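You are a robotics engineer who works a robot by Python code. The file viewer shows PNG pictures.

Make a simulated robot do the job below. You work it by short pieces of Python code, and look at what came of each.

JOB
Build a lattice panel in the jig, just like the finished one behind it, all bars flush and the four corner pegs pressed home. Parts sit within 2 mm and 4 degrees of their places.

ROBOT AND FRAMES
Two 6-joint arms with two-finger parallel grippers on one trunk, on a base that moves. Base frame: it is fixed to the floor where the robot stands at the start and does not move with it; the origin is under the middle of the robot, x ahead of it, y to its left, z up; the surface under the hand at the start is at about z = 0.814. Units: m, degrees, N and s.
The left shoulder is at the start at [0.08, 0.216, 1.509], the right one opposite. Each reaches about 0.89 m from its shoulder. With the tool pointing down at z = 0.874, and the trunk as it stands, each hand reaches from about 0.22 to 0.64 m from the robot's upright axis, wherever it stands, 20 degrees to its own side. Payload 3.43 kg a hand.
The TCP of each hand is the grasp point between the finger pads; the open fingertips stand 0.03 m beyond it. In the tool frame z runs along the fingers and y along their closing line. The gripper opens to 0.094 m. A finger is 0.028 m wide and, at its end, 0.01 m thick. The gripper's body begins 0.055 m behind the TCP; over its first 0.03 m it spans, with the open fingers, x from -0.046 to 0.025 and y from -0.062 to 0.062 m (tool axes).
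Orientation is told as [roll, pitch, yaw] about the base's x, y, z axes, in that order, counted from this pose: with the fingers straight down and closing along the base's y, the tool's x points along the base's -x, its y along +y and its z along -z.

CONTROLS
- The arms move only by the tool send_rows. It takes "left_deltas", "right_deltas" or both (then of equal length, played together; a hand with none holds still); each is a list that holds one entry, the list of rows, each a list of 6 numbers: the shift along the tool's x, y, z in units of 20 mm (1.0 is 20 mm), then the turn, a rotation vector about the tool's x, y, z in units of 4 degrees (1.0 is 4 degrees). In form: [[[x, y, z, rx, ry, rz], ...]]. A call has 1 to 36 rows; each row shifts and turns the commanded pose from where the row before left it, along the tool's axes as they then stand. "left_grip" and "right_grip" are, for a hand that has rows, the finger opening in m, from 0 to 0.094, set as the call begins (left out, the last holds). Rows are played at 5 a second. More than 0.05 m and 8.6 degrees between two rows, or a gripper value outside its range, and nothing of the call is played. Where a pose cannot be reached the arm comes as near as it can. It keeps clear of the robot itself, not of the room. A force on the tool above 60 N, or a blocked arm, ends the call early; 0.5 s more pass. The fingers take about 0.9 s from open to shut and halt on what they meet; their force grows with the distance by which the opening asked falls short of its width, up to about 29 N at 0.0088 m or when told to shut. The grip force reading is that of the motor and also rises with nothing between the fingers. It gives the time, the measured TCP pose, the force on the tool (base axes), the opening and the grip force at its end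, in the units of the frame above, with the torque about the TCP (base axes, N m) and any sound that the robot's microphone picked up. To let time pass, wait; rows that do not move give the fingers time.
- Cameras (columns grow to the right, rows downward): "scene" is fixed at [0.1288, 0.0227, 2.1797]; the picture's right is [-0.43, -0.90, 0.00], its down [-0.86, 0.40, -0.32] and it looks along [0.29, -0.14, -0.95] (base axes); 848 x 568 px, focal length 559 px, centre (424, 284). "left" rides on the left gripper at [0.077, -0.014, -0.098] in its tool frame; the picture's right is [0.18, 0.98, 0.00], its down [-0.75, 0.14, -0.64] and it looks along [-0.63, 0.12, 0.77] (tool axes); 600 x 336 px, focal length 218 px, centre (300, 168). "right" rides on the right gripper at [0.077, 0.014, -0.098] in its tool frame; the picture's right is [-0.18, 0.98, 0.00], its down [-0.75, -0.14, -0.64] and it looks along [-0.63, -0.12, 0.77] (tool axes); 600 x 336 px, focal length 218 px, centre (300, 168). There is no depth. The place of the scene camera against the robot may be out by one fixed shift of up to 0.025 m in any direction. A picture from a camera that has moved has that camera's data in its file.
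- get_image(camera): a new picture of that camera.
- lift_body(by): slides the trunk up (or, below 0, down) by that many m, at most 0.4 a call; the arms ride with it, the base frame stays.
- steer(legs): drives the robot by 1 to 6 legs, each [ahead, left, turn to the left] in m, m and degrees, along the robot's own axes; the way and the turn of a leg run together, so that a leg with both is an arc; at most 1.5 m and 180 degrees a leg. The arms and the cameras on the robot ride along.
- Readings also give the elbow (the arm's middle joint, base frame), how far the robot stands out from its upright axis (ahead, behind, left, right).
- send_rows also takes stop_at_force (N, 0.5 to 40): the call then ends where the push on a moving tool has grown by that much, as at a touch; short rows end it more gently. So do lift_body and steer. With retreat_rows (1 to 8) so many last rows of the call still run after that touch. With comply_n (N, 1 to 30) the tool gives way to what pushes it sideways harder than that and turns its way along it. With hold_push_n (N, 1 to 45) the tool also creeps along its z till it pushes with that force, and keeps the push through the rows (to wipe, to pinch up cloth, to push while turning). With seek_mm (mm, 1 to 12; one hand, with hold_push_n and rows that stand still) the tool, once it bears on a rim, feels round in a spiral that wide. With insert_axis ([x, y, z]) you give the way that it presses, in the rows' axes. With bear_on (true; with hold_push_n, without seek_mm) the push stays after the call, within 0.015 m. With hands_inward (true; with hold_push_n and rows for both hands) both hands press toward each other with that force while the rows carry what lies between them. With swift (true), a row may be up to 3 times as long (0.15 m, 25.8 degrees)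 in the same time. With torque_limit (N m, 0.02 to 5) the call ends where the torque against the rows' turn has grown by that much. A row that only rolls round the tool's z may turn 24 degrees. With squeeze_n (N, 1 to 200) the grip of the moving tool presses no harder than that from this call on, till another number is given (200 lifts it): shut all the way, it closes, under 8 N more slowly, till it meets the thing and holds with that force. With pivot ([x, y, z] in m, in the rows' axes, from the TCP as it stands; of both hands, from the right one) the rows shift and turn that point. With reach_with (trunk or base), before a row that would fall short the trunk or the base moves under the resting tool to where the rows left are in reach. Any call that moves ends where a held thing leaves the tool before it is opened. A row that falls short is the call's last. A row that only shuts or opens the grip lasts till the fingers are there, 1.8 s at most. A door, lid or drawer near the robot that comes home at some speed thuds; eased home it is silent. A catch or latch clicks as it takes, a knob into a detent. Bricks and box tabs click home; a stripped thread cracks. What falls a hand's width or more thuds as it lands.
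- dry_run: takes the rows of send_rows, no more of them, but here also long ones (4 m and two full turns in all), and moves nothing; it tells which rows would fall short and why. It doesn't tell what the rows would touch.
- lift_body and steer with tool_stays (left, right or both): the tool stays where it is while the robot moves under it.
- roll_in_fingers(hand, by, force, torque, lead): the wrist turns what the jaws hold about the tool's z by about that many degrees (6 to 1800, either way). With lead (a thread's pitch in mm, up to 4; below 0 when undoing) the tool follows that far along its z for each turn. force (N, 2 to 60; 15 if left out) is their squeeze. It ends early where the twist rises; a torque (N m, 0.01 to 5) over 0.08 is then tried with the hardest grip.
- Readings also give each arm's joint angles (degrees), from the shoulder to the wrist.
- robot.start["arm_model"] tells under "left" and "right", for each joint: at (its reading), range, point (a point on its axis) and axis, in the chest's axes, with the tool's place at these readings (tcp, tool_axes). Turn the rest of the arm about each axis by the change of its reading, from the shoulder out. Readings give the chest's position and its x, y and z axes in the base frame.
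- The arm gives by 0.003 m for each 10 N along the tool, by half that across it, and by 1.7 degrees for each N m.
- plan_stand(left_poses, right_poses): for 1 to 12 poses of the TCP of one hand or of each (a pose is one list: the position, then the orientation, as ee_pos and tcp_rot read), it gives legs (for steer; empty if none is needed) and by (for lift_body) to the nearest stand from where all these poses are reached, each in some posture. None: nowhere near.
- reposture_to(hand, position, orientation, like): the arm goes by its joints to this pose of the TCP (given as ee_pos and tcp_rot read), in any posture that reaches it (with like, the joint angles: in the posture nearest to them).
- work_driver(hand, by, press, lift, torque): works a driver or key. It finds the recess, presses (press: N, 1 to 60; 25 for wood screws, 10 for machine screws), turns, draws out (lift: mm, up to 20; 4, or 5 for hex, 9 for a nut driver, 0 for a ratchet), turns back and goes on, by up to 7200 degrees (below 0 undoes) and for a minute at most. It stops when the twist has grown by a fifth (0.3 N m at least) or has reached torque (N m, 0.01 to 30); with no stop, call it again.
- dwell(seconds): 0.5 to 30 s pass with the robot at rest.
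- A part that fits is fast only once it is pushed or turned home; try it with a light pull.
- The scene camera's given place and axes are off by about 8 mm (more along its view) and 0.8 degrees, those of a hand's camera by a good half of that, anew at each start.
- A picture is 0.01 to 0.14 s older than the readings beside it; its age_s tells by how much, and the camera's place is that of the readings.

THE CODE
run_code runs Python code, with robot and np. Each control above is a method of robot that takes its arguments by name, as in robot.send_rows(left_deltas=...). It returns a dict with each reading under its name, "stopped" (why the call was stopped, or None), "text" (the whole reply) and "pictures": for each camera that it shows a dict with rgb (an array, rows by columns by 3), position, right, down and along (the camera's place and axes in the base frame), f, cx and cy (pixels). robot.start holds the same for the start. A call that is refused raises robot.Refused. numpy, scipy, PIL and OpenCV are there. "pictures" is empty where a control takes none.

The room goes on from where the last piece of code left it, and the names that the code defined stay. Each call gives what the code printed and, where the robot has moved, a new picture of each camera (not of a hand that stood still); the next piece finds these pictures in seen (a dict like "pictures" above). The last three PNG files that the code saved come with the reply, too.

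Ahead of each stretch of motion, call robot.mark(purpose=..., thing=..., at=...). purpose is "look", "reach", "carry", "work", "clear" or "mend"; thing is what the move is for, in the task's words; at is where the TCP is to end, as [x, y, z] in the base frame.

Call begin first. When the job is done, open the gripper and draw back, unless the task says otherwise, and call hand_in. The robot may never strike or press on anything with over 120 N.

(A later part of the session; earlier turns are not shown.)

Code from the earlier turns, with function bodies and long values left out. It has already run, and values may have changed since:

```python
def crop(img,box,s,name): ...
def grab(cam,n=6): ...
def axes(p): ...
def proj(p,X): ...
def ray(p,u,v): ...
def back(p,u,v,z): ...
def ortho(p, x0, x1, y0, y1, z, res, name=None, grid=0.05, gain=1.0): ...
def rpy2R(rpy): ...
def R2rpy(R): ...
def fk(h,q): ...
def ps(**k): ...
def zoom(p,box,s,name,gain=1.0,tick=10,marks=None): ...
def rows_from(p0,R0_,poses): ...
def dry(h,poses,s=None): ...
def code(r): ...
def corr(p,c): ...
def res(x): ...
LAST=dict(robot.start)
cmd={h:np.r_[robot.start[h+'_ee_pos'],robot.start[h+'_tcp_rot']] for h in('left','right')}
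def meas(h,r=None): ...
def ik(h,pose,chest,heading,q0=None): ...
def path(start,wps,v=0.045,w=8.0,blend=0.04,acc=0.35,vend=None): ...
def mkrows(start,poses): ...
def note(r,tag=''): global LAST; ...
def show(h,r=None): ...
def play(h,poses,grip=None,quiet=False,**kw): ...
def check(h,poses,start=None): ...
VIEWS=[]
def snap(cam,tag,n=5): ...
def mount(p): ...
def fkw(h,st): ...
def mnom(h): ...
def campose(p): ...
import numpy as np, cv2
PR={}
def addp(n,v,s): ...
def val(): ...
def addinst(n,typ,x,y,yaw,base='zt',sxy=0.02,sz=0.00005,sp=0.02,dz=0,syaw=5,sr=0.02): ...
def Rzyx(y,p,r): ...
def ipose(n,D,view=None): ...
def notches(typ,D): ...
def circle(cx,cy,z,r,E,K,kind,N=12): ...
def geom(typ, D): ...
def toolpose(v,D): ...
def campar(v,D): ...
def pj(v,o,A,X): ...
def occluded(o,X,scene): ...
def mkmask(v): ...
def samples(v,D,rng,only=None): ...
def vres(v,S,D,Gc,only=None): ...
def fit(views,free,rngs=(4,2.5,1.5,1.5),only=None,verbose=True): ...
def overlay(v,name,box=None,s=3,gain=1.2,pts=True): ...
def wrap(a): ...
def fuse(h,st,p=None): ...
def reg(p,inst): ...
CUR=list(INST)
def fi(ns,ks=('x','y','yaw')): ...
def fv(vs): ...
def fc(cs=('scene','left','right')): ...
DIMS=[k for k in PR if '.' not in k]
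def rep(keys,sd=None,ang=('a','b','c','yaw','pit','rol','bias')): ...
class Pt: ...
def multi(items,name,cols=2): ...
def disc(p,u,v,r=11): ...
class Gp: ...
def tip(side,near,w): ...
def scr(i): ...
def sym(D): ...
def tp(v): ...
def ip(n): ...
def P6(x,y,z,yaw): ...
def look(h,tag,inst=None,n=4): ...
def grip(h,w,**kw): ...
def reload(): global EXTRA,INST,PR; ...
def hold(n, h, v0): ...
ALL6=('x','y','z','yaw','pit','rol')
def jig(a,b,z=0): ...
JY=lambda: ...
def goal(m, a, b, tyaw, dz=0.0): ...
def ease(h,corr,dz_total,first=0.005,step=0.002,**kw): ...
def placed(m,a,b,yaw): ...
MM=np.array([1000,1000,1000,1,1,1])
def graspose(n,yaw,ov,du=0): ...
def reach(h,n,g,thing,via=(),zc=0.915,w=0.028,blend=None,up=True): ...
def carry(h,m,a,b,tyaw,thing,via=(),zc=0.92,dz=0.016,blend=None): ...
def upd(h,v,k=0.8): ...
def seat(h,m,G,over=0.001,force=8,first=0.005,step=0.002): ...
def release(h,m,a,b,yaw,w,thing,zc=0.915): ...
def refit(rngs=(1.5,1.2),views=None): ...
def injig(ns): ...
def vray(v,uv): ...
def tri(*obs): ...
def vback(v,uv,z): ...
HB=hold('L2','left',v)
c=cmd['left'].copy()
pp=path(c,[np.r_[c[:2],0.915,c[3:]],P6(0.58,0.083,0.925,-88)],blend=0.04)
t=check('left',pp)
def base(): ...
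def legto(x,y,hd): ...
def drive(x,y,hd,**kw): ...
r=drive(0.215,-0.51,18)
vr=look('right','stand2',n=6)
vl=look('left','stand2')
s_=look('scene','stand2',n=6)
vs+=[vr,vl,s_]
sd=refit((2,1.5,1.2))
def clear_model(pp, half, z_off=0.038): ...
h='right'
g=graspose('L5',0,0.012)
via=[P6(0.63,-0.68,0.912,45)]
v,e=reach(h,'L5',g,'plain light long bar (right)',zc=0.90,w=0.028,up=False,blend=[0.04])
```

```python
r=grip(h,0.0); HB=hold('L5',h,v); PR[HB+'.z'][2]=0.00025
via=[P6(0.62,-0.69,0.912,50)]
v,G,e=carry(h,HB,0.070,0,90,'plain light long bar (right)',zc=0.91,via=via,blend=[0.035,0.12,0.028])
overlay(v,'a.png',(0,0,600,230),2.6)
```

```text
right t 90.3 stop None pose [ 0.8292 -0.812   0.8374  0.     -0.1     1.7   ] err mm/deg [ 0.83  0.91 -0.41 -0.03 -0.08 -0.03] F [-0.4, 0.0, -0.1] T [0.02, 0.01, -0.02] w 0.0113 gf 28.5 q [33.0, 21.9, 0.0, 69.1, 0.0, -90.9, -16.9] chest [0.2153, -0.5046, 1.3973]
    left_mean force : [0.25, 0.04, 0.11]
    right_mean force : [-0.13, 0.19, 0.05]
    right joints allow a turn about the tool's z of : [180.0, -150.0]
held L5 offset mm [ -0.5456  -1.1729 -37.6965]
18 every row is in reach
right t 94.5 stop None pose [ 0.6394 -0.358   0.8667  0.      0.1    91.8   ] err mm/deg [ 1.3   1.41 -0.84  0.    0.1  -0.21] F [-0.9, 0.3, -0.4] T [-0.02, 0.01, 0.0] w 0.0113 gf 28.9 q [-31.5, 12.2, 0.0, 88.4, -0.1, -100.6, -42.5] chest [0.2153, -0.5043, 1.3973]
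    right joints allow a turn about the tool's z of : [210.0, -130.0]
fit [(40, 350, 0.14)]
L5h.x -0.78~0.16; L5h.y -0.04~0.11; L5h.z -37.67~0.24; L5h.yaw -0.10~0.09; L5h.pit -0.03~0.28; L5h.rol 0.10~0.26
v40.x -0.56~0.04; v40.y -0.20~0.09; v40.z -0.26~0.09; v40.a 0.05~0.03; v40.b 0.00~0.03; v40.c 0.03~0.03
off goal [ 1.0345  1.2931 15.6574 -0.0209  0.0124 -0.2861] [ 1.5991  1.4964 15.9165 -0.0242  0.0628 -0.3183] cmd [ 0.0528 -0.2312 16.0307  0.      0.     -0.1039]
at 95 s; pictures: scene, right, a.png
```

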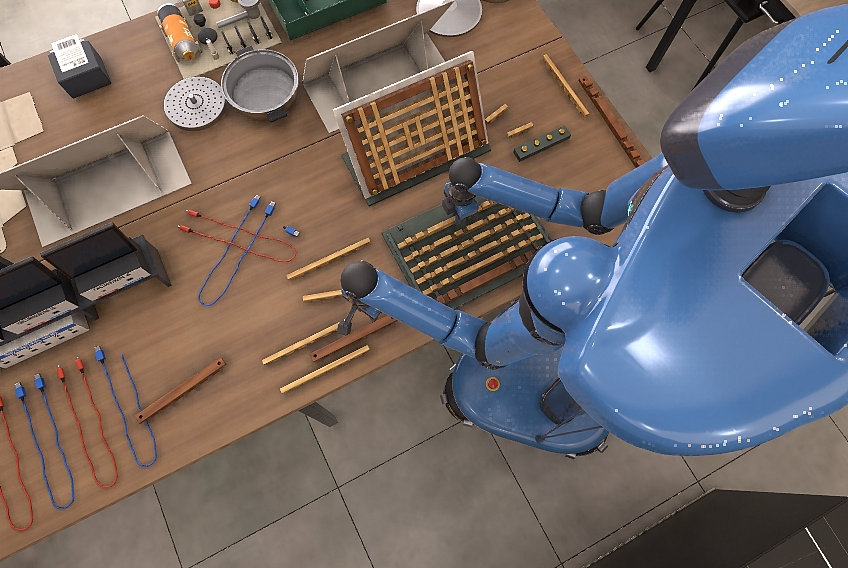

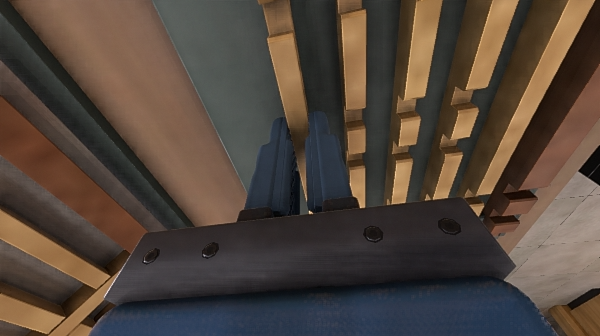

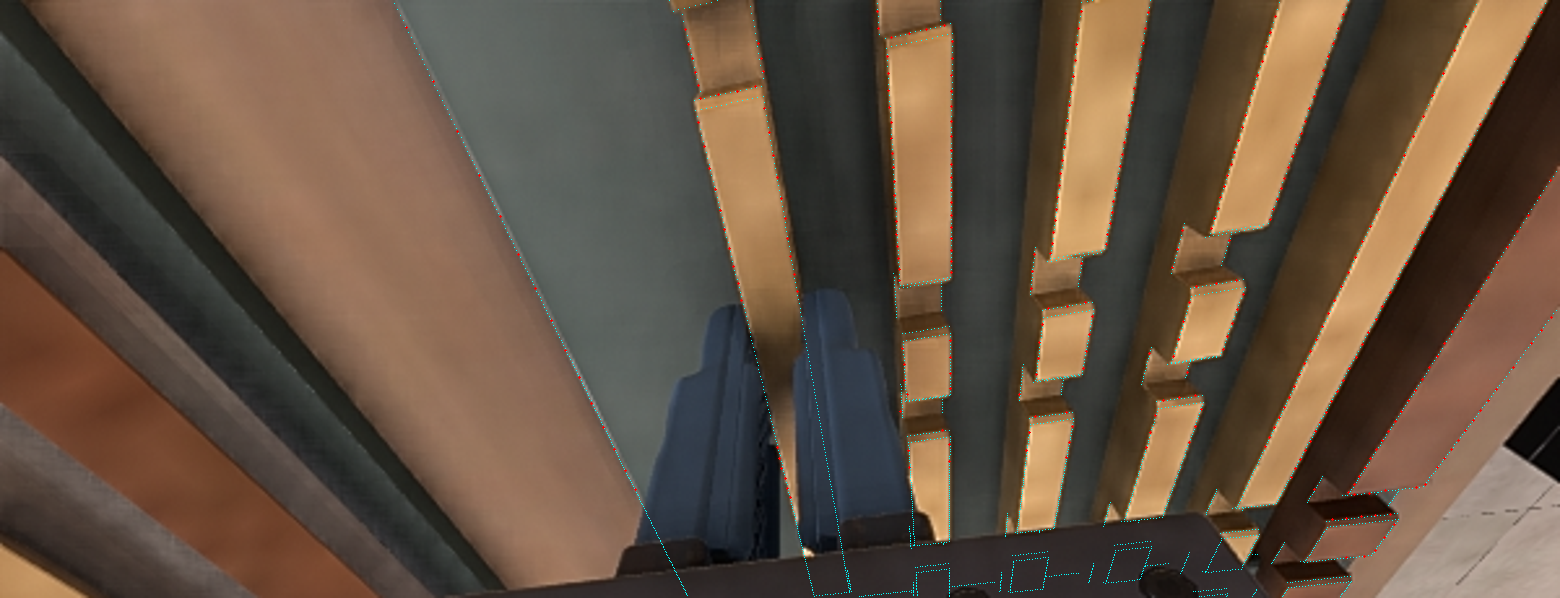

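```python
r,v,e=seat(h,HB,G,first=0.004)
assert not r['stopped'] and np.abs(e[:3]).max()<1.3
upd(h,v,0.5)
release(h,HB,0.070,0,90,0.027,'plain light long bar (right)',zc=0.905)
g=graspose('BB',0,0.012)
c=cmd[h].copy(); pp=path(c,[np.r_[c[:2],0.905,c[3:]],np.r_[g[:2],0.905,g[3:]],g],blend=[0.035,0.035]); t=check(h,pp); print(len(pp),t); assert 'every row' in t
robot.mark(purpose='reach',thing='dark long frame bar (right)',at=g[:3].tolist())
```

```text
right t 96.9 stop None pose [ 0.6384 -0.3599  0.8519  0.1    -0.1    91.8   ] err mm/deg [ 0.35 -0.72  1.39  0.1  -0.1  -0.32] F [-0.2, -0.4, 3.4] T [0.09, 0.0, 0.07] w 0.0113 gf 29.4 q [-31.5, 11.7, 0.0, 86.2, 0.0, -97.8, -42.6] chest [0.2148, -0.5047, 1.3973]
    left_mean force : [-0.03, -0.12, 0.03]
    right_mean force : [-0.08, -0.34, 3.64]
    right joints allow a turn about the tool's z of : [210.0, -130.0]
fit [(41, 347, 0.12)]
L5h.x -0.80; L5h.y -0.04; L5h.z -37.70; L5h.yaw -0.03; L5h.pit -0.02; L5h.rol 0.06
off goal [-0.1313 -0.5407  0.2505 -0.0351 -0.1376 -0.2399] [-0.4381 -0.44    0.8844 -0.0075 -0.088  -0.2574]
part in jig frame mm [69.8673 -0.4618  0.2186]
right t 97.9 stop None pose [ 0.6385 -0.3598  0.8514  0.1     0.     91.8   ] err mm/deg [ 0.52 -0.35  0.26  0.12  0.07 -0.2 ] F [-0.2, -0.4, 0.5] T [0.0, 0.02, -0.02] w 0.027 gf 0.1 q [-31.4, 11.7, 0.0, 86.1, 0.0, -97.8, -42.6] chest [0.2153, -0.5043, 1.3973]
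    left_mean force : [0.02, 0.26, -0.2]
    right_mean force : [-0.06, -0.06, 0.59]
    right joints allow a turn about the tool's z of : [210.0, -130.0]
18 every row is in reach
at 98 s; pictures: scene, right
```

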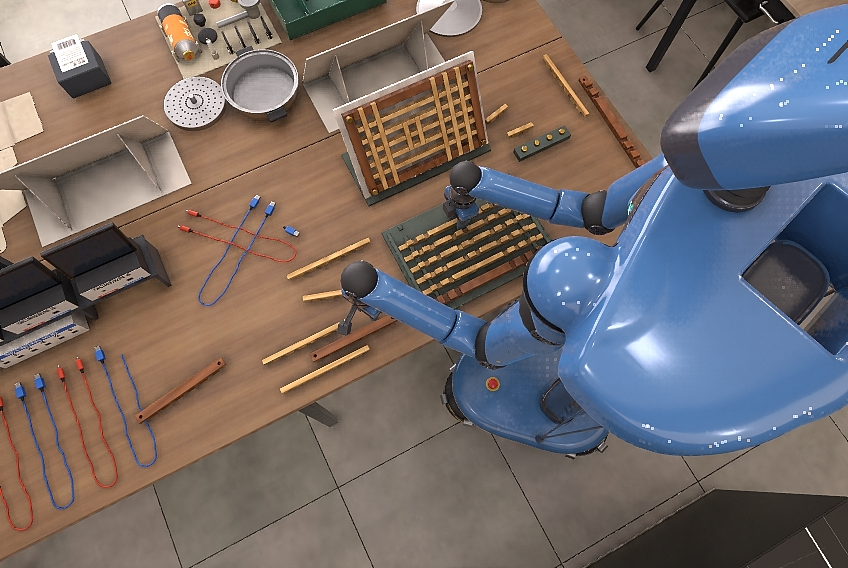

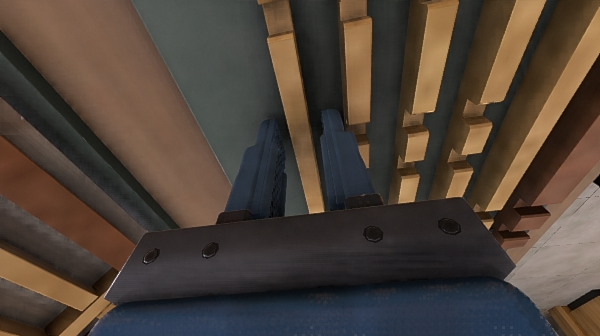

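```python
v,e=reach(h,'BB',g,'dark long frame bar (right)',zc=0.905,w=0.034,blend=[0.035,0.035])
assert np.abs(e[:3]).max()<3.5
r=grip(h,0.0); HB=hold('BB',h,v); PR[HB+'.z'][2]=0.00025
via=[P6(0.64,-0.70,0.912,52)]
print('model clearance',clear_model(path(g,[np.r_[g[:2],0.91,g[3:]]]+via+[P6(0.676,-0.358,0.91,92),P6(0.676,-0.358,0.868,92)],blend=[0.035,0.12,0.028]),0.18))
v,G,e=carry(h,HB,0.108,0,90,'dark long frame bar (right)',zc=0.91,via=via,blend=[0.035,0.12,0.028])
overlay(v,'a.png',(0,0,600,230),2.6)
```

```text
18 every row is in reach
right t 101.9 stop None pose [ 0.7311 -0.9127  0.8393  0.     -0.2    -0.4   ] err mm/deg [ 0.59 -0.12  1.25  0.   -0.2   0.22] F [-0.6, 0.0, 0.4] T [0.01, -0.02, 0.01] w 0.0342 gf 0.2 q [49.2, 12.7, 0.0, 82.6, 0.0, -95.1, -30.9] chest [0.2153, -0.5047, 1.3973]
    right joints allow a turn about the tool's z of : [200.0, -140.0]
fit [(42, 69, 0.49)]
off grasp [-0.4743 -0.1212  1.8602 -0.0767 -0.169   0.2144] [-0.2304 -0.1218  1.3581 -0.0787 -0.1697  0.1768]
right t 103.0 stop None pose [ 0.7296 -0.9111  0.8378  0.     -0.2    -0.4   ] err mm/deg [-0.53  1.58 -1.74  0.06 -0.06  0.05] F [-0.7, 0.9, -0.6] T [0.02, -0.01, -0.01] w 0.0215 gf 28.5 q [49.2, 12.6, 0.0, 82.7, 0.0, -95.1, -30.9] chest [0.2152, -0.5046, 1.3973]
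    left_mean force : [0.04, 0.02, -0.04]
    right_mean force : [0.19, 0.19, -0.13]
    right joints allow a turn about the tool's z of : [200.0, -140.0]
held BB offset mm [  0.3559   0.1779 -39.8612]
model clearance 0.058865416127210815
19 every row is in reach
right t 107.4 stop None pose [ 0.6783 -0.3591  0.8671  0.2     0.2    92.2   ] err mm/deg [ 2.19 -0.13 -2.61  0.2   0.2   0.19] F [0.5, -0.5, -0.3] T [0.02, 0.0, -0.03] w 0.0215 gf 29.1 q [-27.7, 16.6, 0.0, 82.3, 0.0, -99.1, -46.6] chest [0.2153, -0.5042, 1.3973]
    right joints allow a turn about the tool's z of : [210.0, -120.0]
fit [(43, 391, 0.29)]
BBh.x 0.75~0.17; BBh.y -0.24~0.13; BBh.z -39.59~0.24; BBh.yaw -0.18~0.10; BBh.pit 0.17~0.28; BBh.rol 0.04~0.28
v43.x -0.02~0.04; v43.y 0.55~0.09; v43.z -0.20~0.10; v43.a -0.01~0.03; v43.b -0.01~0.03; v43.c -0.13~0.02
off goal [ 2.5849  1.3329 14.3649  0.1582  0.1715 -0.1487] [ 2.6094  0.783  14.5656  0.1661  0.1609 -0.0194] cmd [ 0.2198  0.4077 16.2735  0.      0.     -0.1753]
at 107 s; pictures: scene, right, a.png
```

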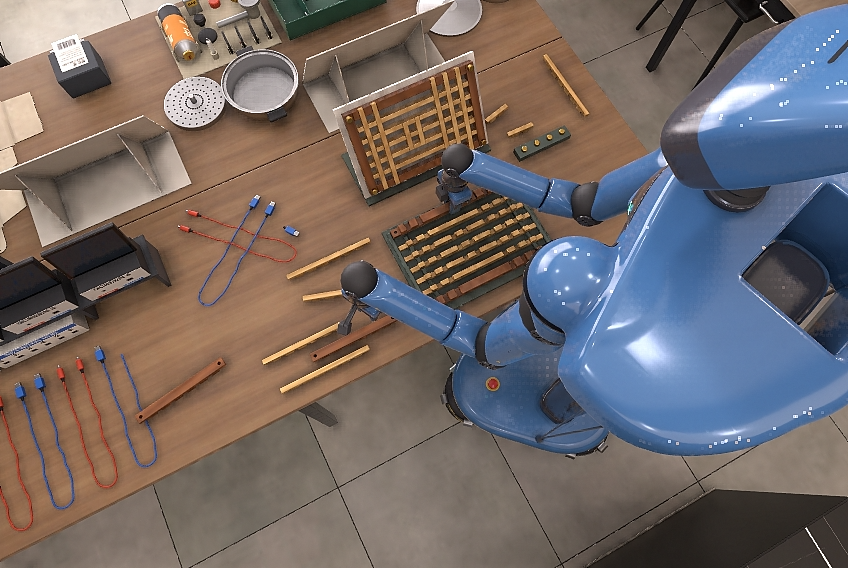

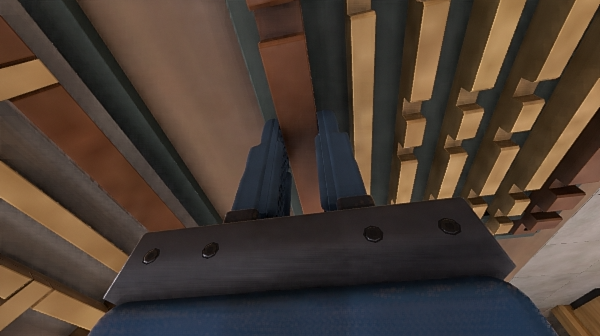

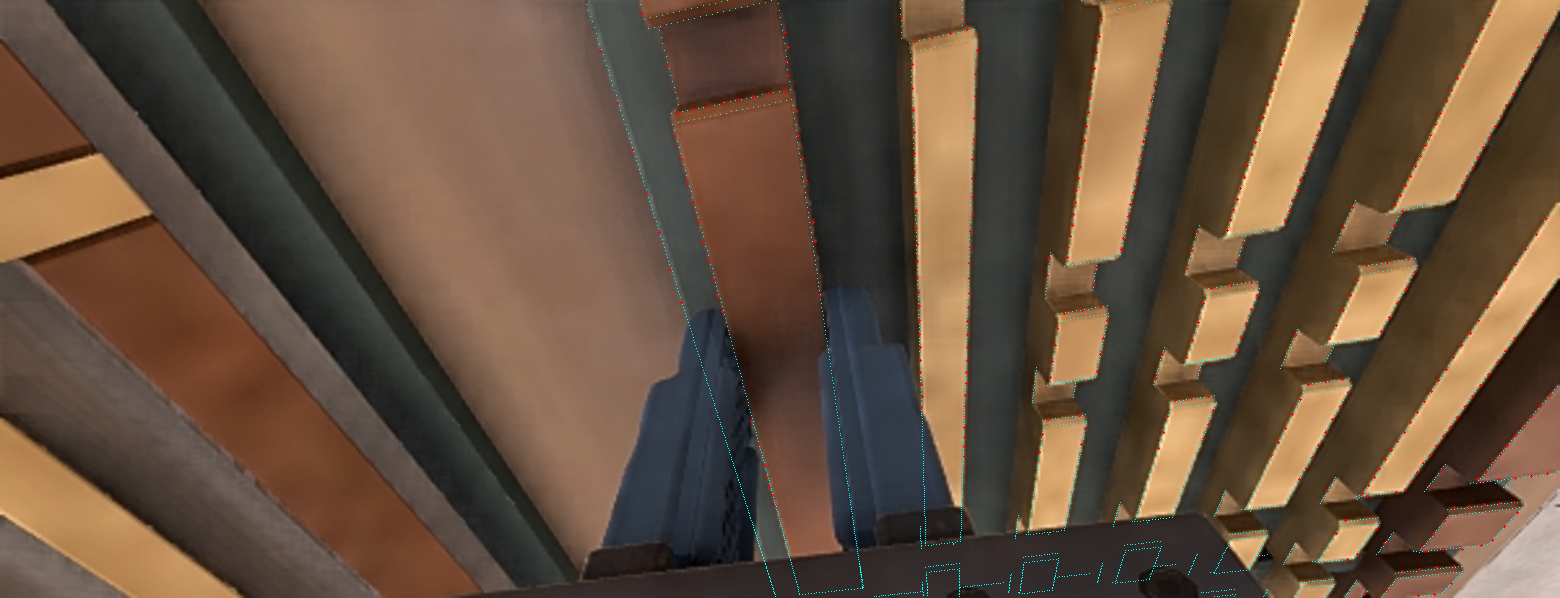

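```python
PR[HB+'.yaw'][2]=0.07; PR[HB+'.y'][2]=0.00015
sd=fit([v,VIEWS[40]],fv([v,VIEWS[40]])+fi([HB],ALL6)+fi(['L5j'],ALL6),rngs=(1.5,1.2)); rep(fi([HB],ALL6)); rep(fv([v])); injig(['L5j'])
G=goal(HB,0.108,0,90); print((tp(v)-G)*MM); cmd[h][5]=tp(v)[5]*0.8+0.2*92.01
r,v,e=seat(h,HB,G,first=0.004,over=0.0005)
```

```text
fit [(43, 385, 0.18), (40, 350, 0.15)]
BBh.x 0.81; BBh.y -0.16; BBh.z -39.64; BBh.yaw -0.03; BBh.pit 0.06; BBh.rol 0.21
v43.x -0.13; v43.y 0.55; v43.z -0.32; v43.a 0.01; v43.b -0.00; v43.c -0.14
   L5j [69.76 -0.05  0.03] yaw 89.97 pit 0.00 rol -0.01
[ 2.4043  1.3855 14.187   0.1616  0.1512 -0.0179]
right t 109.8 stop stopped in row 10 (right hand): the force on the tool changed by as much as was asked; the commanded pose now lies on the row's line, as far along as the tool got pose [ 0.6757 -0.3593  0.8545 -0.1     0.3    92.1   ] err mm/deg [-0.26  0.14  1.51 -0.1   0.3   0.05] F [0.1, 0.5, 0.3] T [0.14, 0.0, 0.04] w 0.0215 gf 28.9 q [-28.0, 16.0, 0.0, 80.9, -0.2, -96.9, -46.3] chest [0.2153, -0.5044, 1.3972]
    left_mean force : [0.31, 0.27, -0.21]
    right_mean force : [0.82, 1.47, 7.46]
    right joints allow a turn about the tool's z of : [210.0, -120.0]
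    stopped in row 10 (right hand) : the force on the tool changed by as much as was asked; the commanded pose now lies on the row's line, as far along as the tool got
fit [(44, 390, 0.19)]
BBh.x 0.87; BBh.y -0.06; BBh.z -39.51; BBh.yaw -0.05; BBh.pit 0.17; BBh.rol 0.01
off goal [ 0.0783  0.162   1.5951 -0.1273  0.1438  0.0663] [-0.4672  0.1365  1.9638 -0.1222  0.2032  0.042 ]
part in jig frame mm [108.0627   0.1165   1.7276]
at 110 s; pictures: scene, right
```

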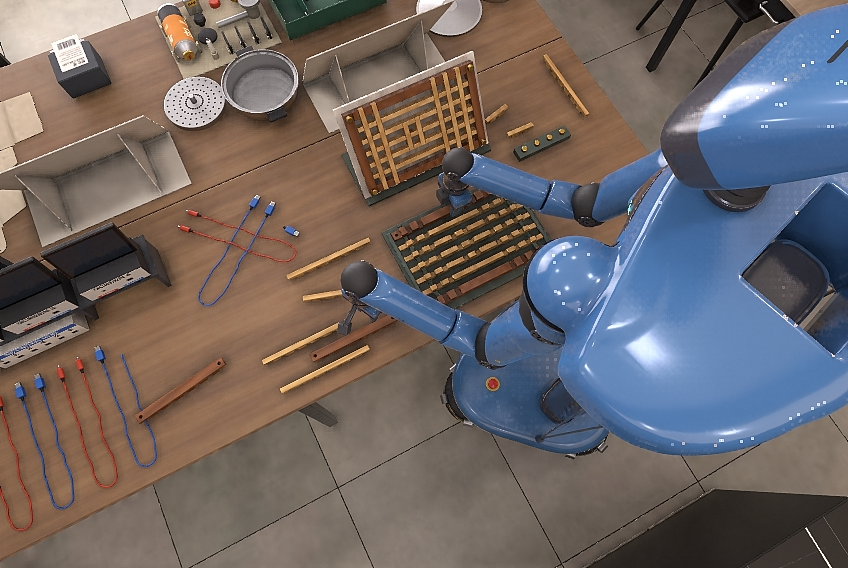

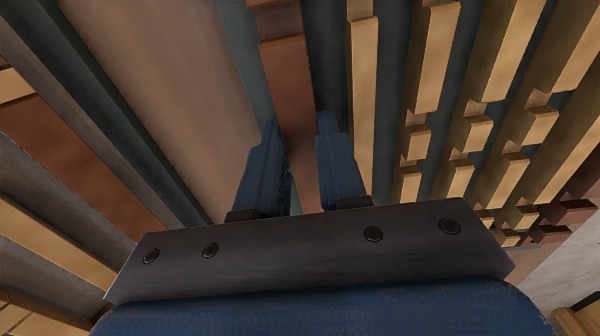

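```python
cmd[h][2]=tp(v)[2]
release(h,HB,0.108,0,90,0.032,'dark long frame bar (right)',zc=0.905)
v=look(h,'BB_free'); sd=fit([v],fv([v])+fi(['BBj'],ALL6),rngs=(3,1.5,1.2)); injig(['BBj']); vs.append(v); upd(h,v,0.5)
OV=0.0055
g=graspose('C5',0,OV)
via=[P6(0.73,-0.62,0.912,50)]
v,e=reach(h,'C5',g,'light cross bar (right)',zc=0.905,w=0.032,via=via,blend=[0.035,0.15,0.035])
overlay(v,'a.png',(0,0,600,230),2.6)
```

```text
right t 110.5 stop None pose [ 0.6774 -0.3588  0.8559 -0.2     0.3    92.1   ] err mm/deg [ 1.44  0.64  0.81 -0.2   0.3   0.05] F [0.2, -0.3, -0.3] T [-0.02, 0.02, -0.01] w 0.0324 gf 0.1 q [-28.0, 16.1, 0.0, 80.9, -0.3, -97.0, -46.2] chest [0.2151, -0.5044, 1.3973]
    left_mean force : [-0.03, -0.03, -0.21]
    right_mean force : [0.19, 0.28, -0.18]
    right joints allow a turn about the tool's z of : [210.0, -120.0]
fit [(45, 409, 0.19)]
   BBj [107.91   0.17   0.84] yaw 89.97 pit 0.01 rol -0.03
18 every row is in reach
right t 114.6 stop None pose [ 0.9031 -0.8506  0.8467 -0.2     0.      1.9   ] err mm/deg [-0.37  0.2   2.15 -0.2   0.   -0.18] F [0.0, 0.4, -0.1] T [0.02, -0.01, 0.0] w 0.0324 gf 0.0 q [34.7, 40.6, 0.0, 38.9, -0.2, -79.4, -18.7] chest [0.2155, -0.5047, 1.3973]
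    right joints allow a turn about the tool's z of : [190.0, -150.0]
fit [(46, 41, 0.36)]
off grasp [-0.9441 -0.5098  2.71   -0.2217 -0.0143 -0.1879] [-0.9669  0.1176  2.4215 -0.216  -0.0158 -0.199 ]
at 115 s; pictures: scene, right, a.png
```

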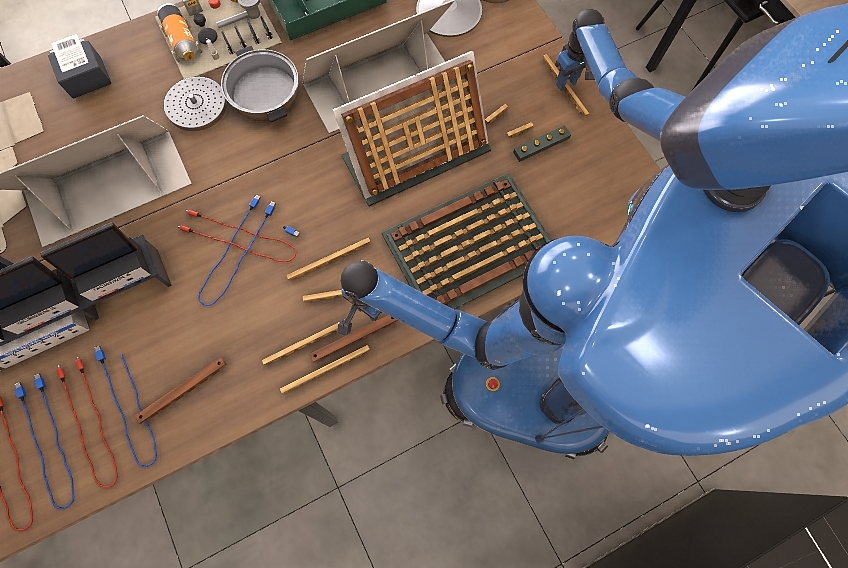

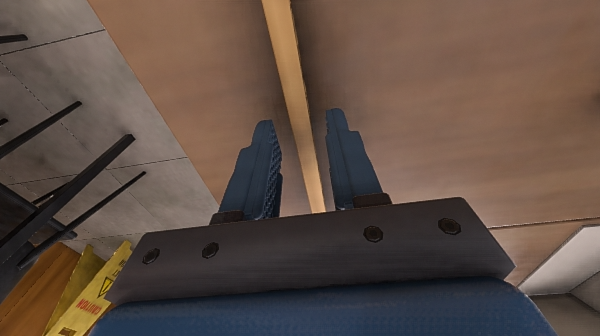

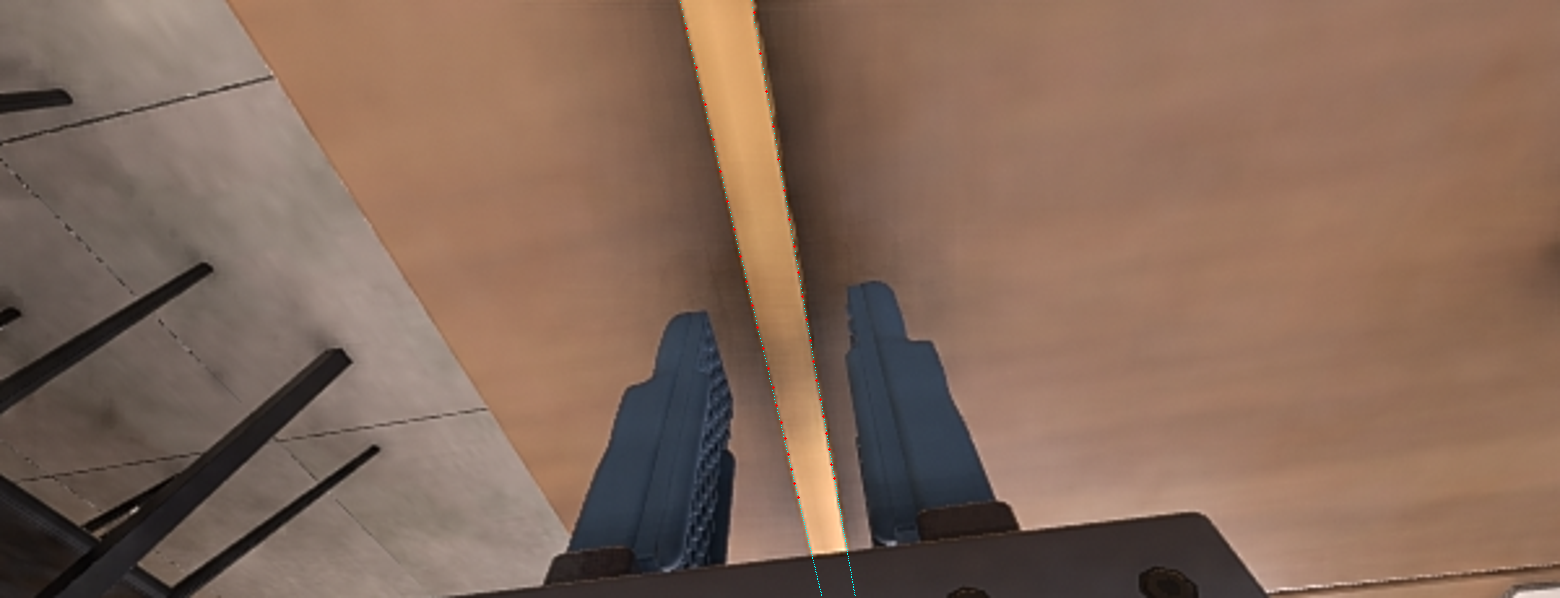

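```python
s_=look('scene','seven',n=6); vl=look('left','seven'); vs+=[s_]
sd=refit(); rep(fc(['right']),sd); rep(fi(['J','C5','S1','S2']),sd); injig([n for n in CUR if n.endswith('j')])
overlay(s_,'a.png',(370,165,570,325),7,pts=False)
g=graspose('C5',0,OV); g[2]=0.8445
c=cmd[h].copy(); r=play(h,[0.4*c+0.6*g,g])
v=look(h,'C5_pre2'); sd=fit([v],fv([v]),rngs=(3,1.5,1.2)); print((tp(v)-g)*MM,(v['tool']-g)*MM)
```

```text
refit 13s
right.x -2.75~0.12; right.y -2.10~0.08; right.z 2.20~0.13; right.a -0.06~0.03; right.b -0.04~0.02; right.c 0.20~0.02; right.bias 0.11~0.02
J.x 568.23~0.09; J.y -362.37~0.10; J.yaw 2.03~0.02; C5.x 903.50~0.20; C5.y -850.57~0.20; C5.yaw 2.07~0.06; S1.x 823.67~0.16; S1.y -652.43~0.20; S1.yaw 90.61~0.15; S2.x 901.52~0.20; S2.y -615.90~0.23; S2.yaw 105.91~0.23
   BAj [-107.91    0.13    0.12] yaw 90.04 pit -0.03 rol 0.00
   L1j [-34.89   0.32   0.18] yaw 89.98 pit -0.00 rol 0.04
   L3j [ 0.13 -0.21  0.24] yaw 89.98 pit -0.01 rol 0.04
   L4j [-69.98   0.2    0.16] yaw 89.97 pit -0.01 rol 0.25
   L2j [35.21  0.26  0.22] yaw 90.01 pit -0.01 rol -0.15
   L5j [69.85 -0.3   0.07] yaw 89.91 pit -0.01 rol -0.03
   BBj [107.98   0.08   0.72] yaw 89.96 pit 0.00 rol -0.04
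right t 115.3 stop None pose [ 0.9046 -0.8501  0.844  -0.2     0.      1.9   ] err mm/deg [ 1.1   0.47 -0.5  -0.2   0.   -0.17] F [-0.3, 1.2, -0.9] T [-0.04, 0.0, 0.02] w 0.0324 gf 0.1 q [34.6, 40.9, 0.0, 37.9, -0.2, -78.7, -18.7] chest [0.2154, -0.5046, 1.3973]
    right joints allow a turn about the tool's z of : [190.0, -150.0]
fit [(49, 38, 0.43)]
[ 0.0303  0.1993  0.1279 -0.2404 -0.0487 -0.1553] [ 0.0331  0.1211 -0.1296 -0.2399 -0.0498 -0.1532]
at 115 s; pictures: scene, a.png
```

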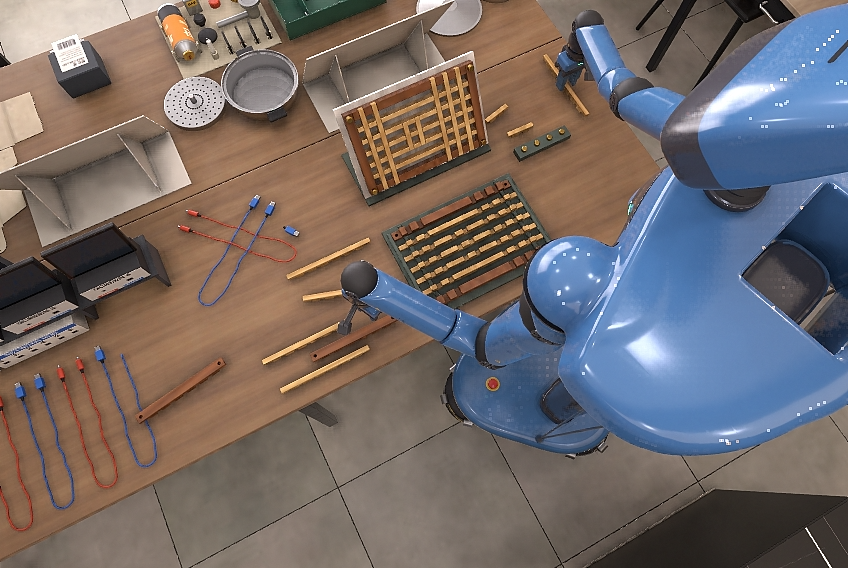

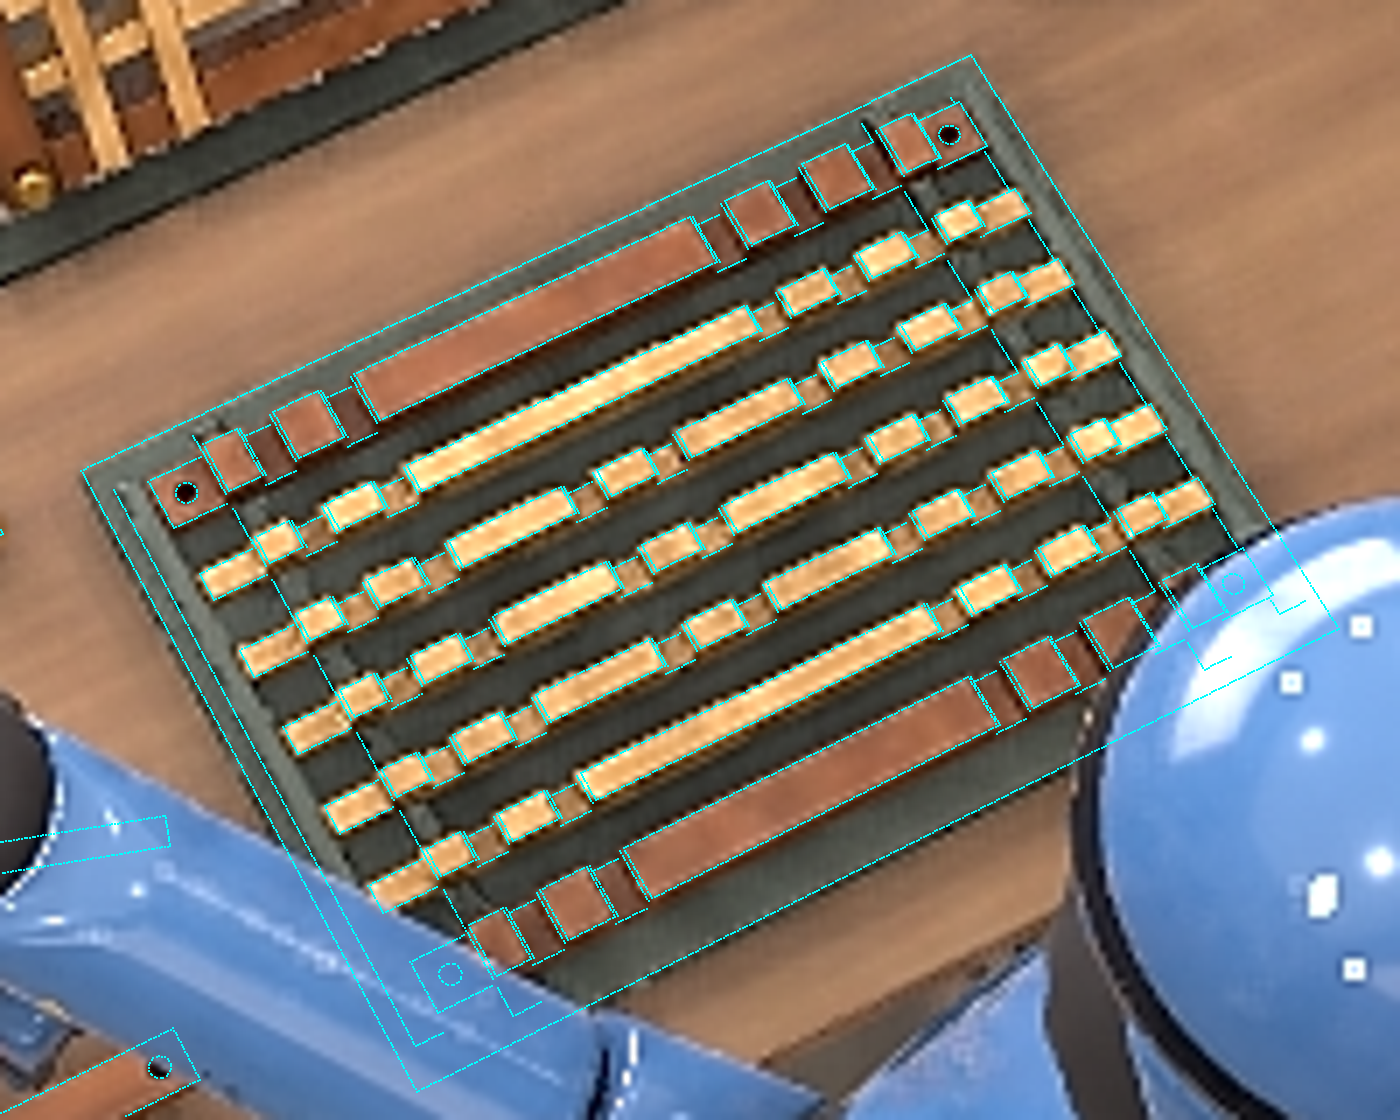

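```python
upd(h,v,0.5)
def hold2(n,h,v):
    m=hold(n,h,v); PR[m+'.z'][2]=0.00025; PR[m+'.yaw'][2]=0.08; PR[m+'.y'][2]=0.00015; PR[m+'.x'][2]=0.0005; PR[m+'.pit'][2]=0.15; return m
r=grip(h,0.0); HB=hold2('C5',h,v)
via=[P6(0.66,-0.68,0.912,2)]
print('model clearance',clear_model(path(g,[np.r_[g[:2],0.91,g[3:]]]+via+[P6(0.573,-0.496,0.91,2),P6(0.573,-0.496,0.883,2)],blend=[0.035,0.12,0.025]),0.119,0.0445))
v,G,e=carry(h,HB,0.0,-0.134,0,'light cross bar (right)',zc=0.912,dz=0.026,via=via,blend=[0.035,0.12,0.024])
overlay(v,'a.png',(0,0,600,230),2.6)
s_=look('scene','C5_hover',CUR+[HB]); s_['tool']=v['tool']
```

```text
right t 116.0 stop None pose [ 0.9037 -0.8495  0.8455 -0.2     0.      1.9   ] err mm/deg [ 0.19  0.97  0.94 -0.08  0.02 -0.09] F [0.2, 1.2, -0.7] T [0.04, -0.04, 0.01] w 0.0111 gf 28.5 q [34.6, 41.0, 0.0, 38.0, -0.2, -78.8, -18.7] chest [0.2153, -0.5046, 1.3973]
    left_mean force : [0.24, -0.07, -0.24]
    right_mean force : [0.35, -0.22, 0.34]
    right joints allow a turn about the tool's z of : [190.0, -150.0]
held C5 offset mm [ -0.0749  -0.011  -44.6156]
model clearance 0.09384421575857897
16 every row is in reach
right t 119.6 stop None pose [ 0.5728 -0.4972  0.8868 -0.2     0.      1.9   ] err mm/deg [-0.25 -0.92  2.35 -0.2   0.   -0.13] F [-0.1, -0.4, 0.0] T [0.0, -0.03, 0.01] w 0.0111 gf 29.1 q [-23.6, -10.4, 0.0, 117.2, -0.2, -107.0, 39.4] chest [0.2152, -0.5046, 1.3973]
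    right joints allow a turn about the tool's z of : [130.0, -210.0]
fit [(50, 474, 0.19)]
C5h.x -0.07~0.50; C5h.y 0.21~0.10; C5h.z -44.69~0.24; C5h.yaw 0.00~0.07; C5h.pit 0.00~0.15; C5h.rol -0.29~0.26
v50.x 0.39~0.04; v50.y 0.09~0.06; v50.z -0.35~0.07; v50.a 0.00~0.03; v50.b -0.01~0.03; v50.c 0.04~0.01
off goal [-0.7021 -0.5153 27.2453 -0.2386  0.0041 -0.0719] [-1.0893 -0.609  27.5976 -0.2408  0.0123 -0.1143] cmd [-0.0062  0.2109 25.9236  0.      0.      0.0019]
at 120 s; pictures: scene, right, a.png
```

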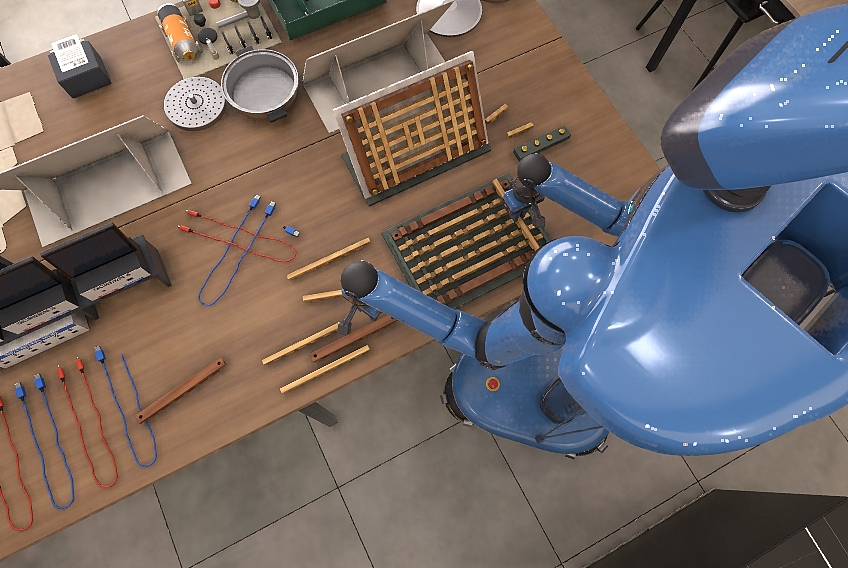

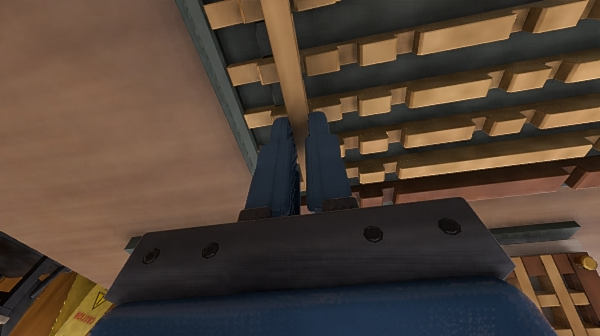

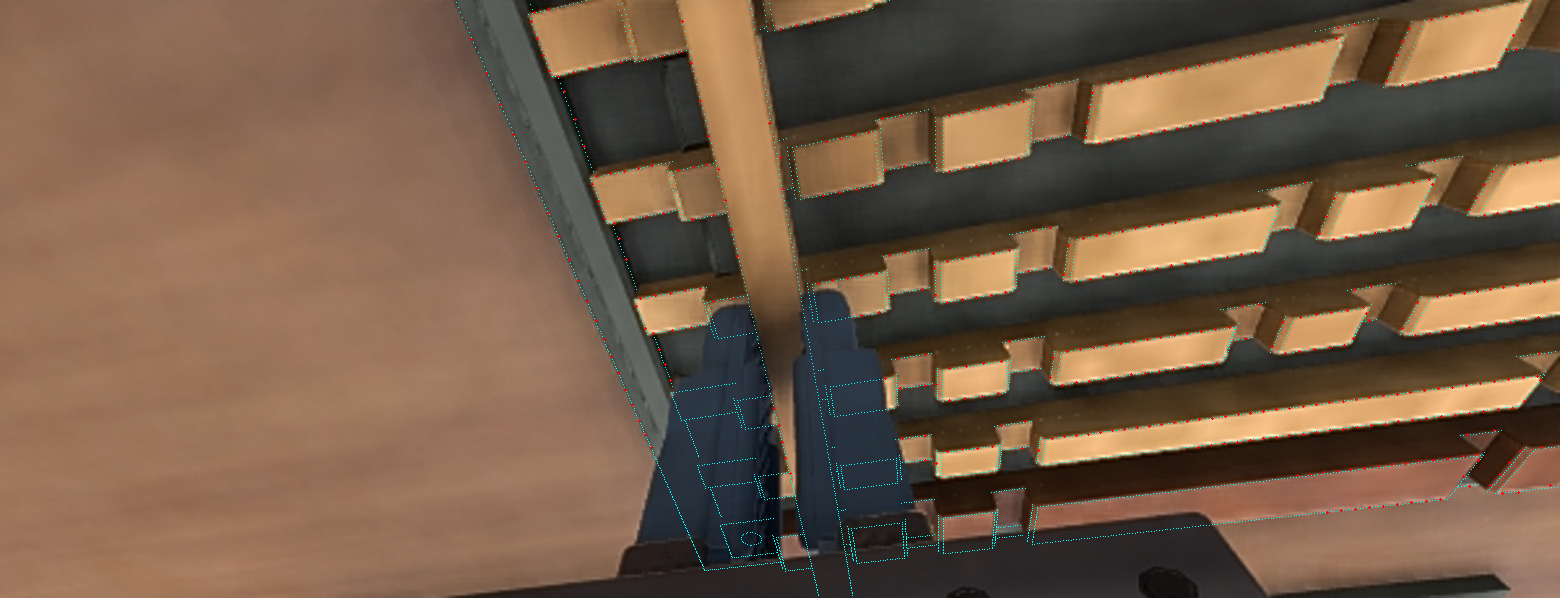

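```python
PR[HB+'.y'][0]=0.0001; PR[HB+'.rol'][0]=0
def insert(h,m,G,tipgap=0.0005,force=12):
    c=cmd[h].copy(); T=G.copy(); T[2]=0.834+0.030+tipgap
    zs=[c[2]-0.0015,c[2]-0.004]; z=zs[-1]; zent=G[2]+0.0115
    n=int(np.ceil((z-zent)/0.0035)); zs+=list(z+(zent-z)*np.arange(1,n+1)/n)
    n=int(np.ceil((zent-T[2])/0.0015)); zs+=list(zent+(T[2]-zent)*np.arange(1,n+1)/n)+[T[2]]*2
    poses=[]
    for i,z in enumerate(zs):
        p=c+(T-c)*(0.6 if i==0 else 1); p[2]=z; poses.append(p)
    r=play(h,poses,stop_at_force=force)
    v=look(h,m+'_in',CUR+[m]); sd=fit([v],fv([v]),rngs=(3,1.5,1.2))
    e=(tp(v)-G)*MM; print('off goal',e,(v['tool']-G)*MM)
    t,R=ipose(m,val(),v); tj,Rj=ipose('J',val()); print('part in jig frame mm',Rj.T@(t-tj)*1000)
    if r['stopped']: cmd[h][2]=tp(v)[2]
    return r,v,e
G=goal(HB,0,-0.134,0)
r,v,e=insert(h,HB,G)
```

```text
right t 122.2 stop None pose [ 0.5728 -0.4964  0.8641  0.2    -0.2     2.2   ] err mm/deg [-0.25 -0.02 -0.4   0.2  -0.2   0.18] F [-0.1, -0.1, -0.2] T [0.0, 0.04, -0.01] w 0.0111 gf 29.7 q [-23.3, -11.0, 0.0, 113.8, 0.1, -102.7, 39.0] chest [0.2151, -0.5045, 1.3973]
    left_mean force : [-0.5, -0.16, -0.12]
    right_mean force : [-0.12, 0.86, 0.59]
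    right joints allow a turn about the tool's z of : [130.0, -210.0]
fit [(52, 469, 0.27)]
off goal [ 0.055   0.1538  5.5758  0.0995 -0.0736  0.2029] [-0.8785 -0.2773  5.8316  0.1479 -0.0737  0.1675]
part in jig frame mm [   0.1172 -133.7707    5.576 ]
at 122 s; pictures: scene, right
```

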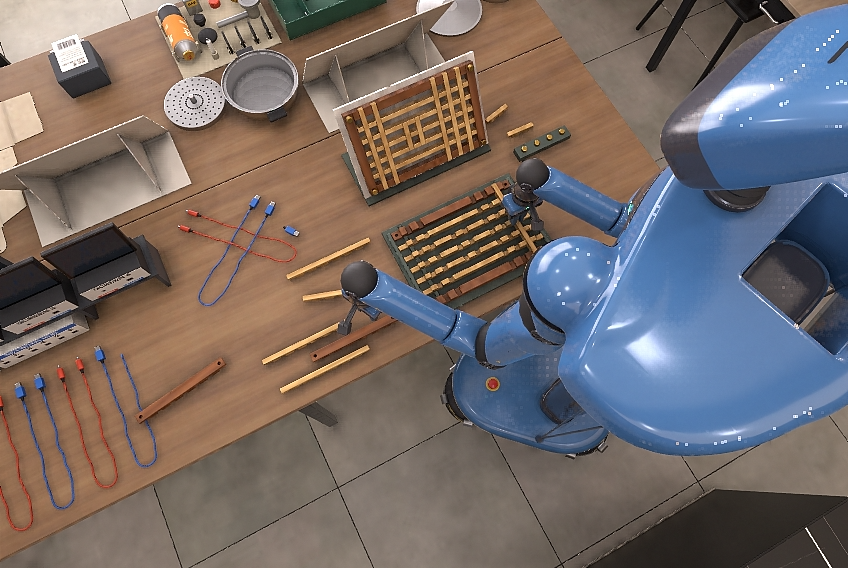

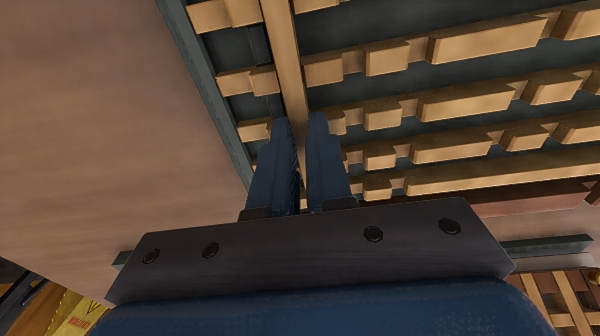

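```python
upd(h,v,0.4)
def let_go(h,m,b,thing,w=0.024):
    robot.mark(purpose='clear',thing=thing,at=cmd[h][:3].tolist())
    r=grip(h,w); n=placed(m,0,b,0); PR[n+'.z'][2]=0.005; PR[n+'.pit'][2]=2.0
    v=look(h,n+'_free',n=6); return n,v
n,v=let_go(h,HB,-0.134,'light cross bar (right)')
zoom(v,(180,0,400,215),6,'a.png',1.6)
```

```text
right t 123.0 stop None pose [ 0.5728 -0.4963  0.8641  0.2    -0.2     2.2   ] err mm/deg [-0.27  0.02 -0.24  0.16 -0.17  0.09] F [-0.1, -0.7, 0.7] T [0.03, 0.02, -0.02] w 0.0241 gf 0.1 q [-23.3, -10.9, 0.0, 113.8, 0.1, -102.7, 39.0] chest [0.2151, -0.5045, 1.3973]
    left_mean force : [0.06, -0.01, 0.0]
    right_mean force : [-0.39, 0.33, 1.11]
    right joints allow a turn about the tool's z of : [130.0, -210.0]
at 123 s; pictures: scene, right, a.png
```

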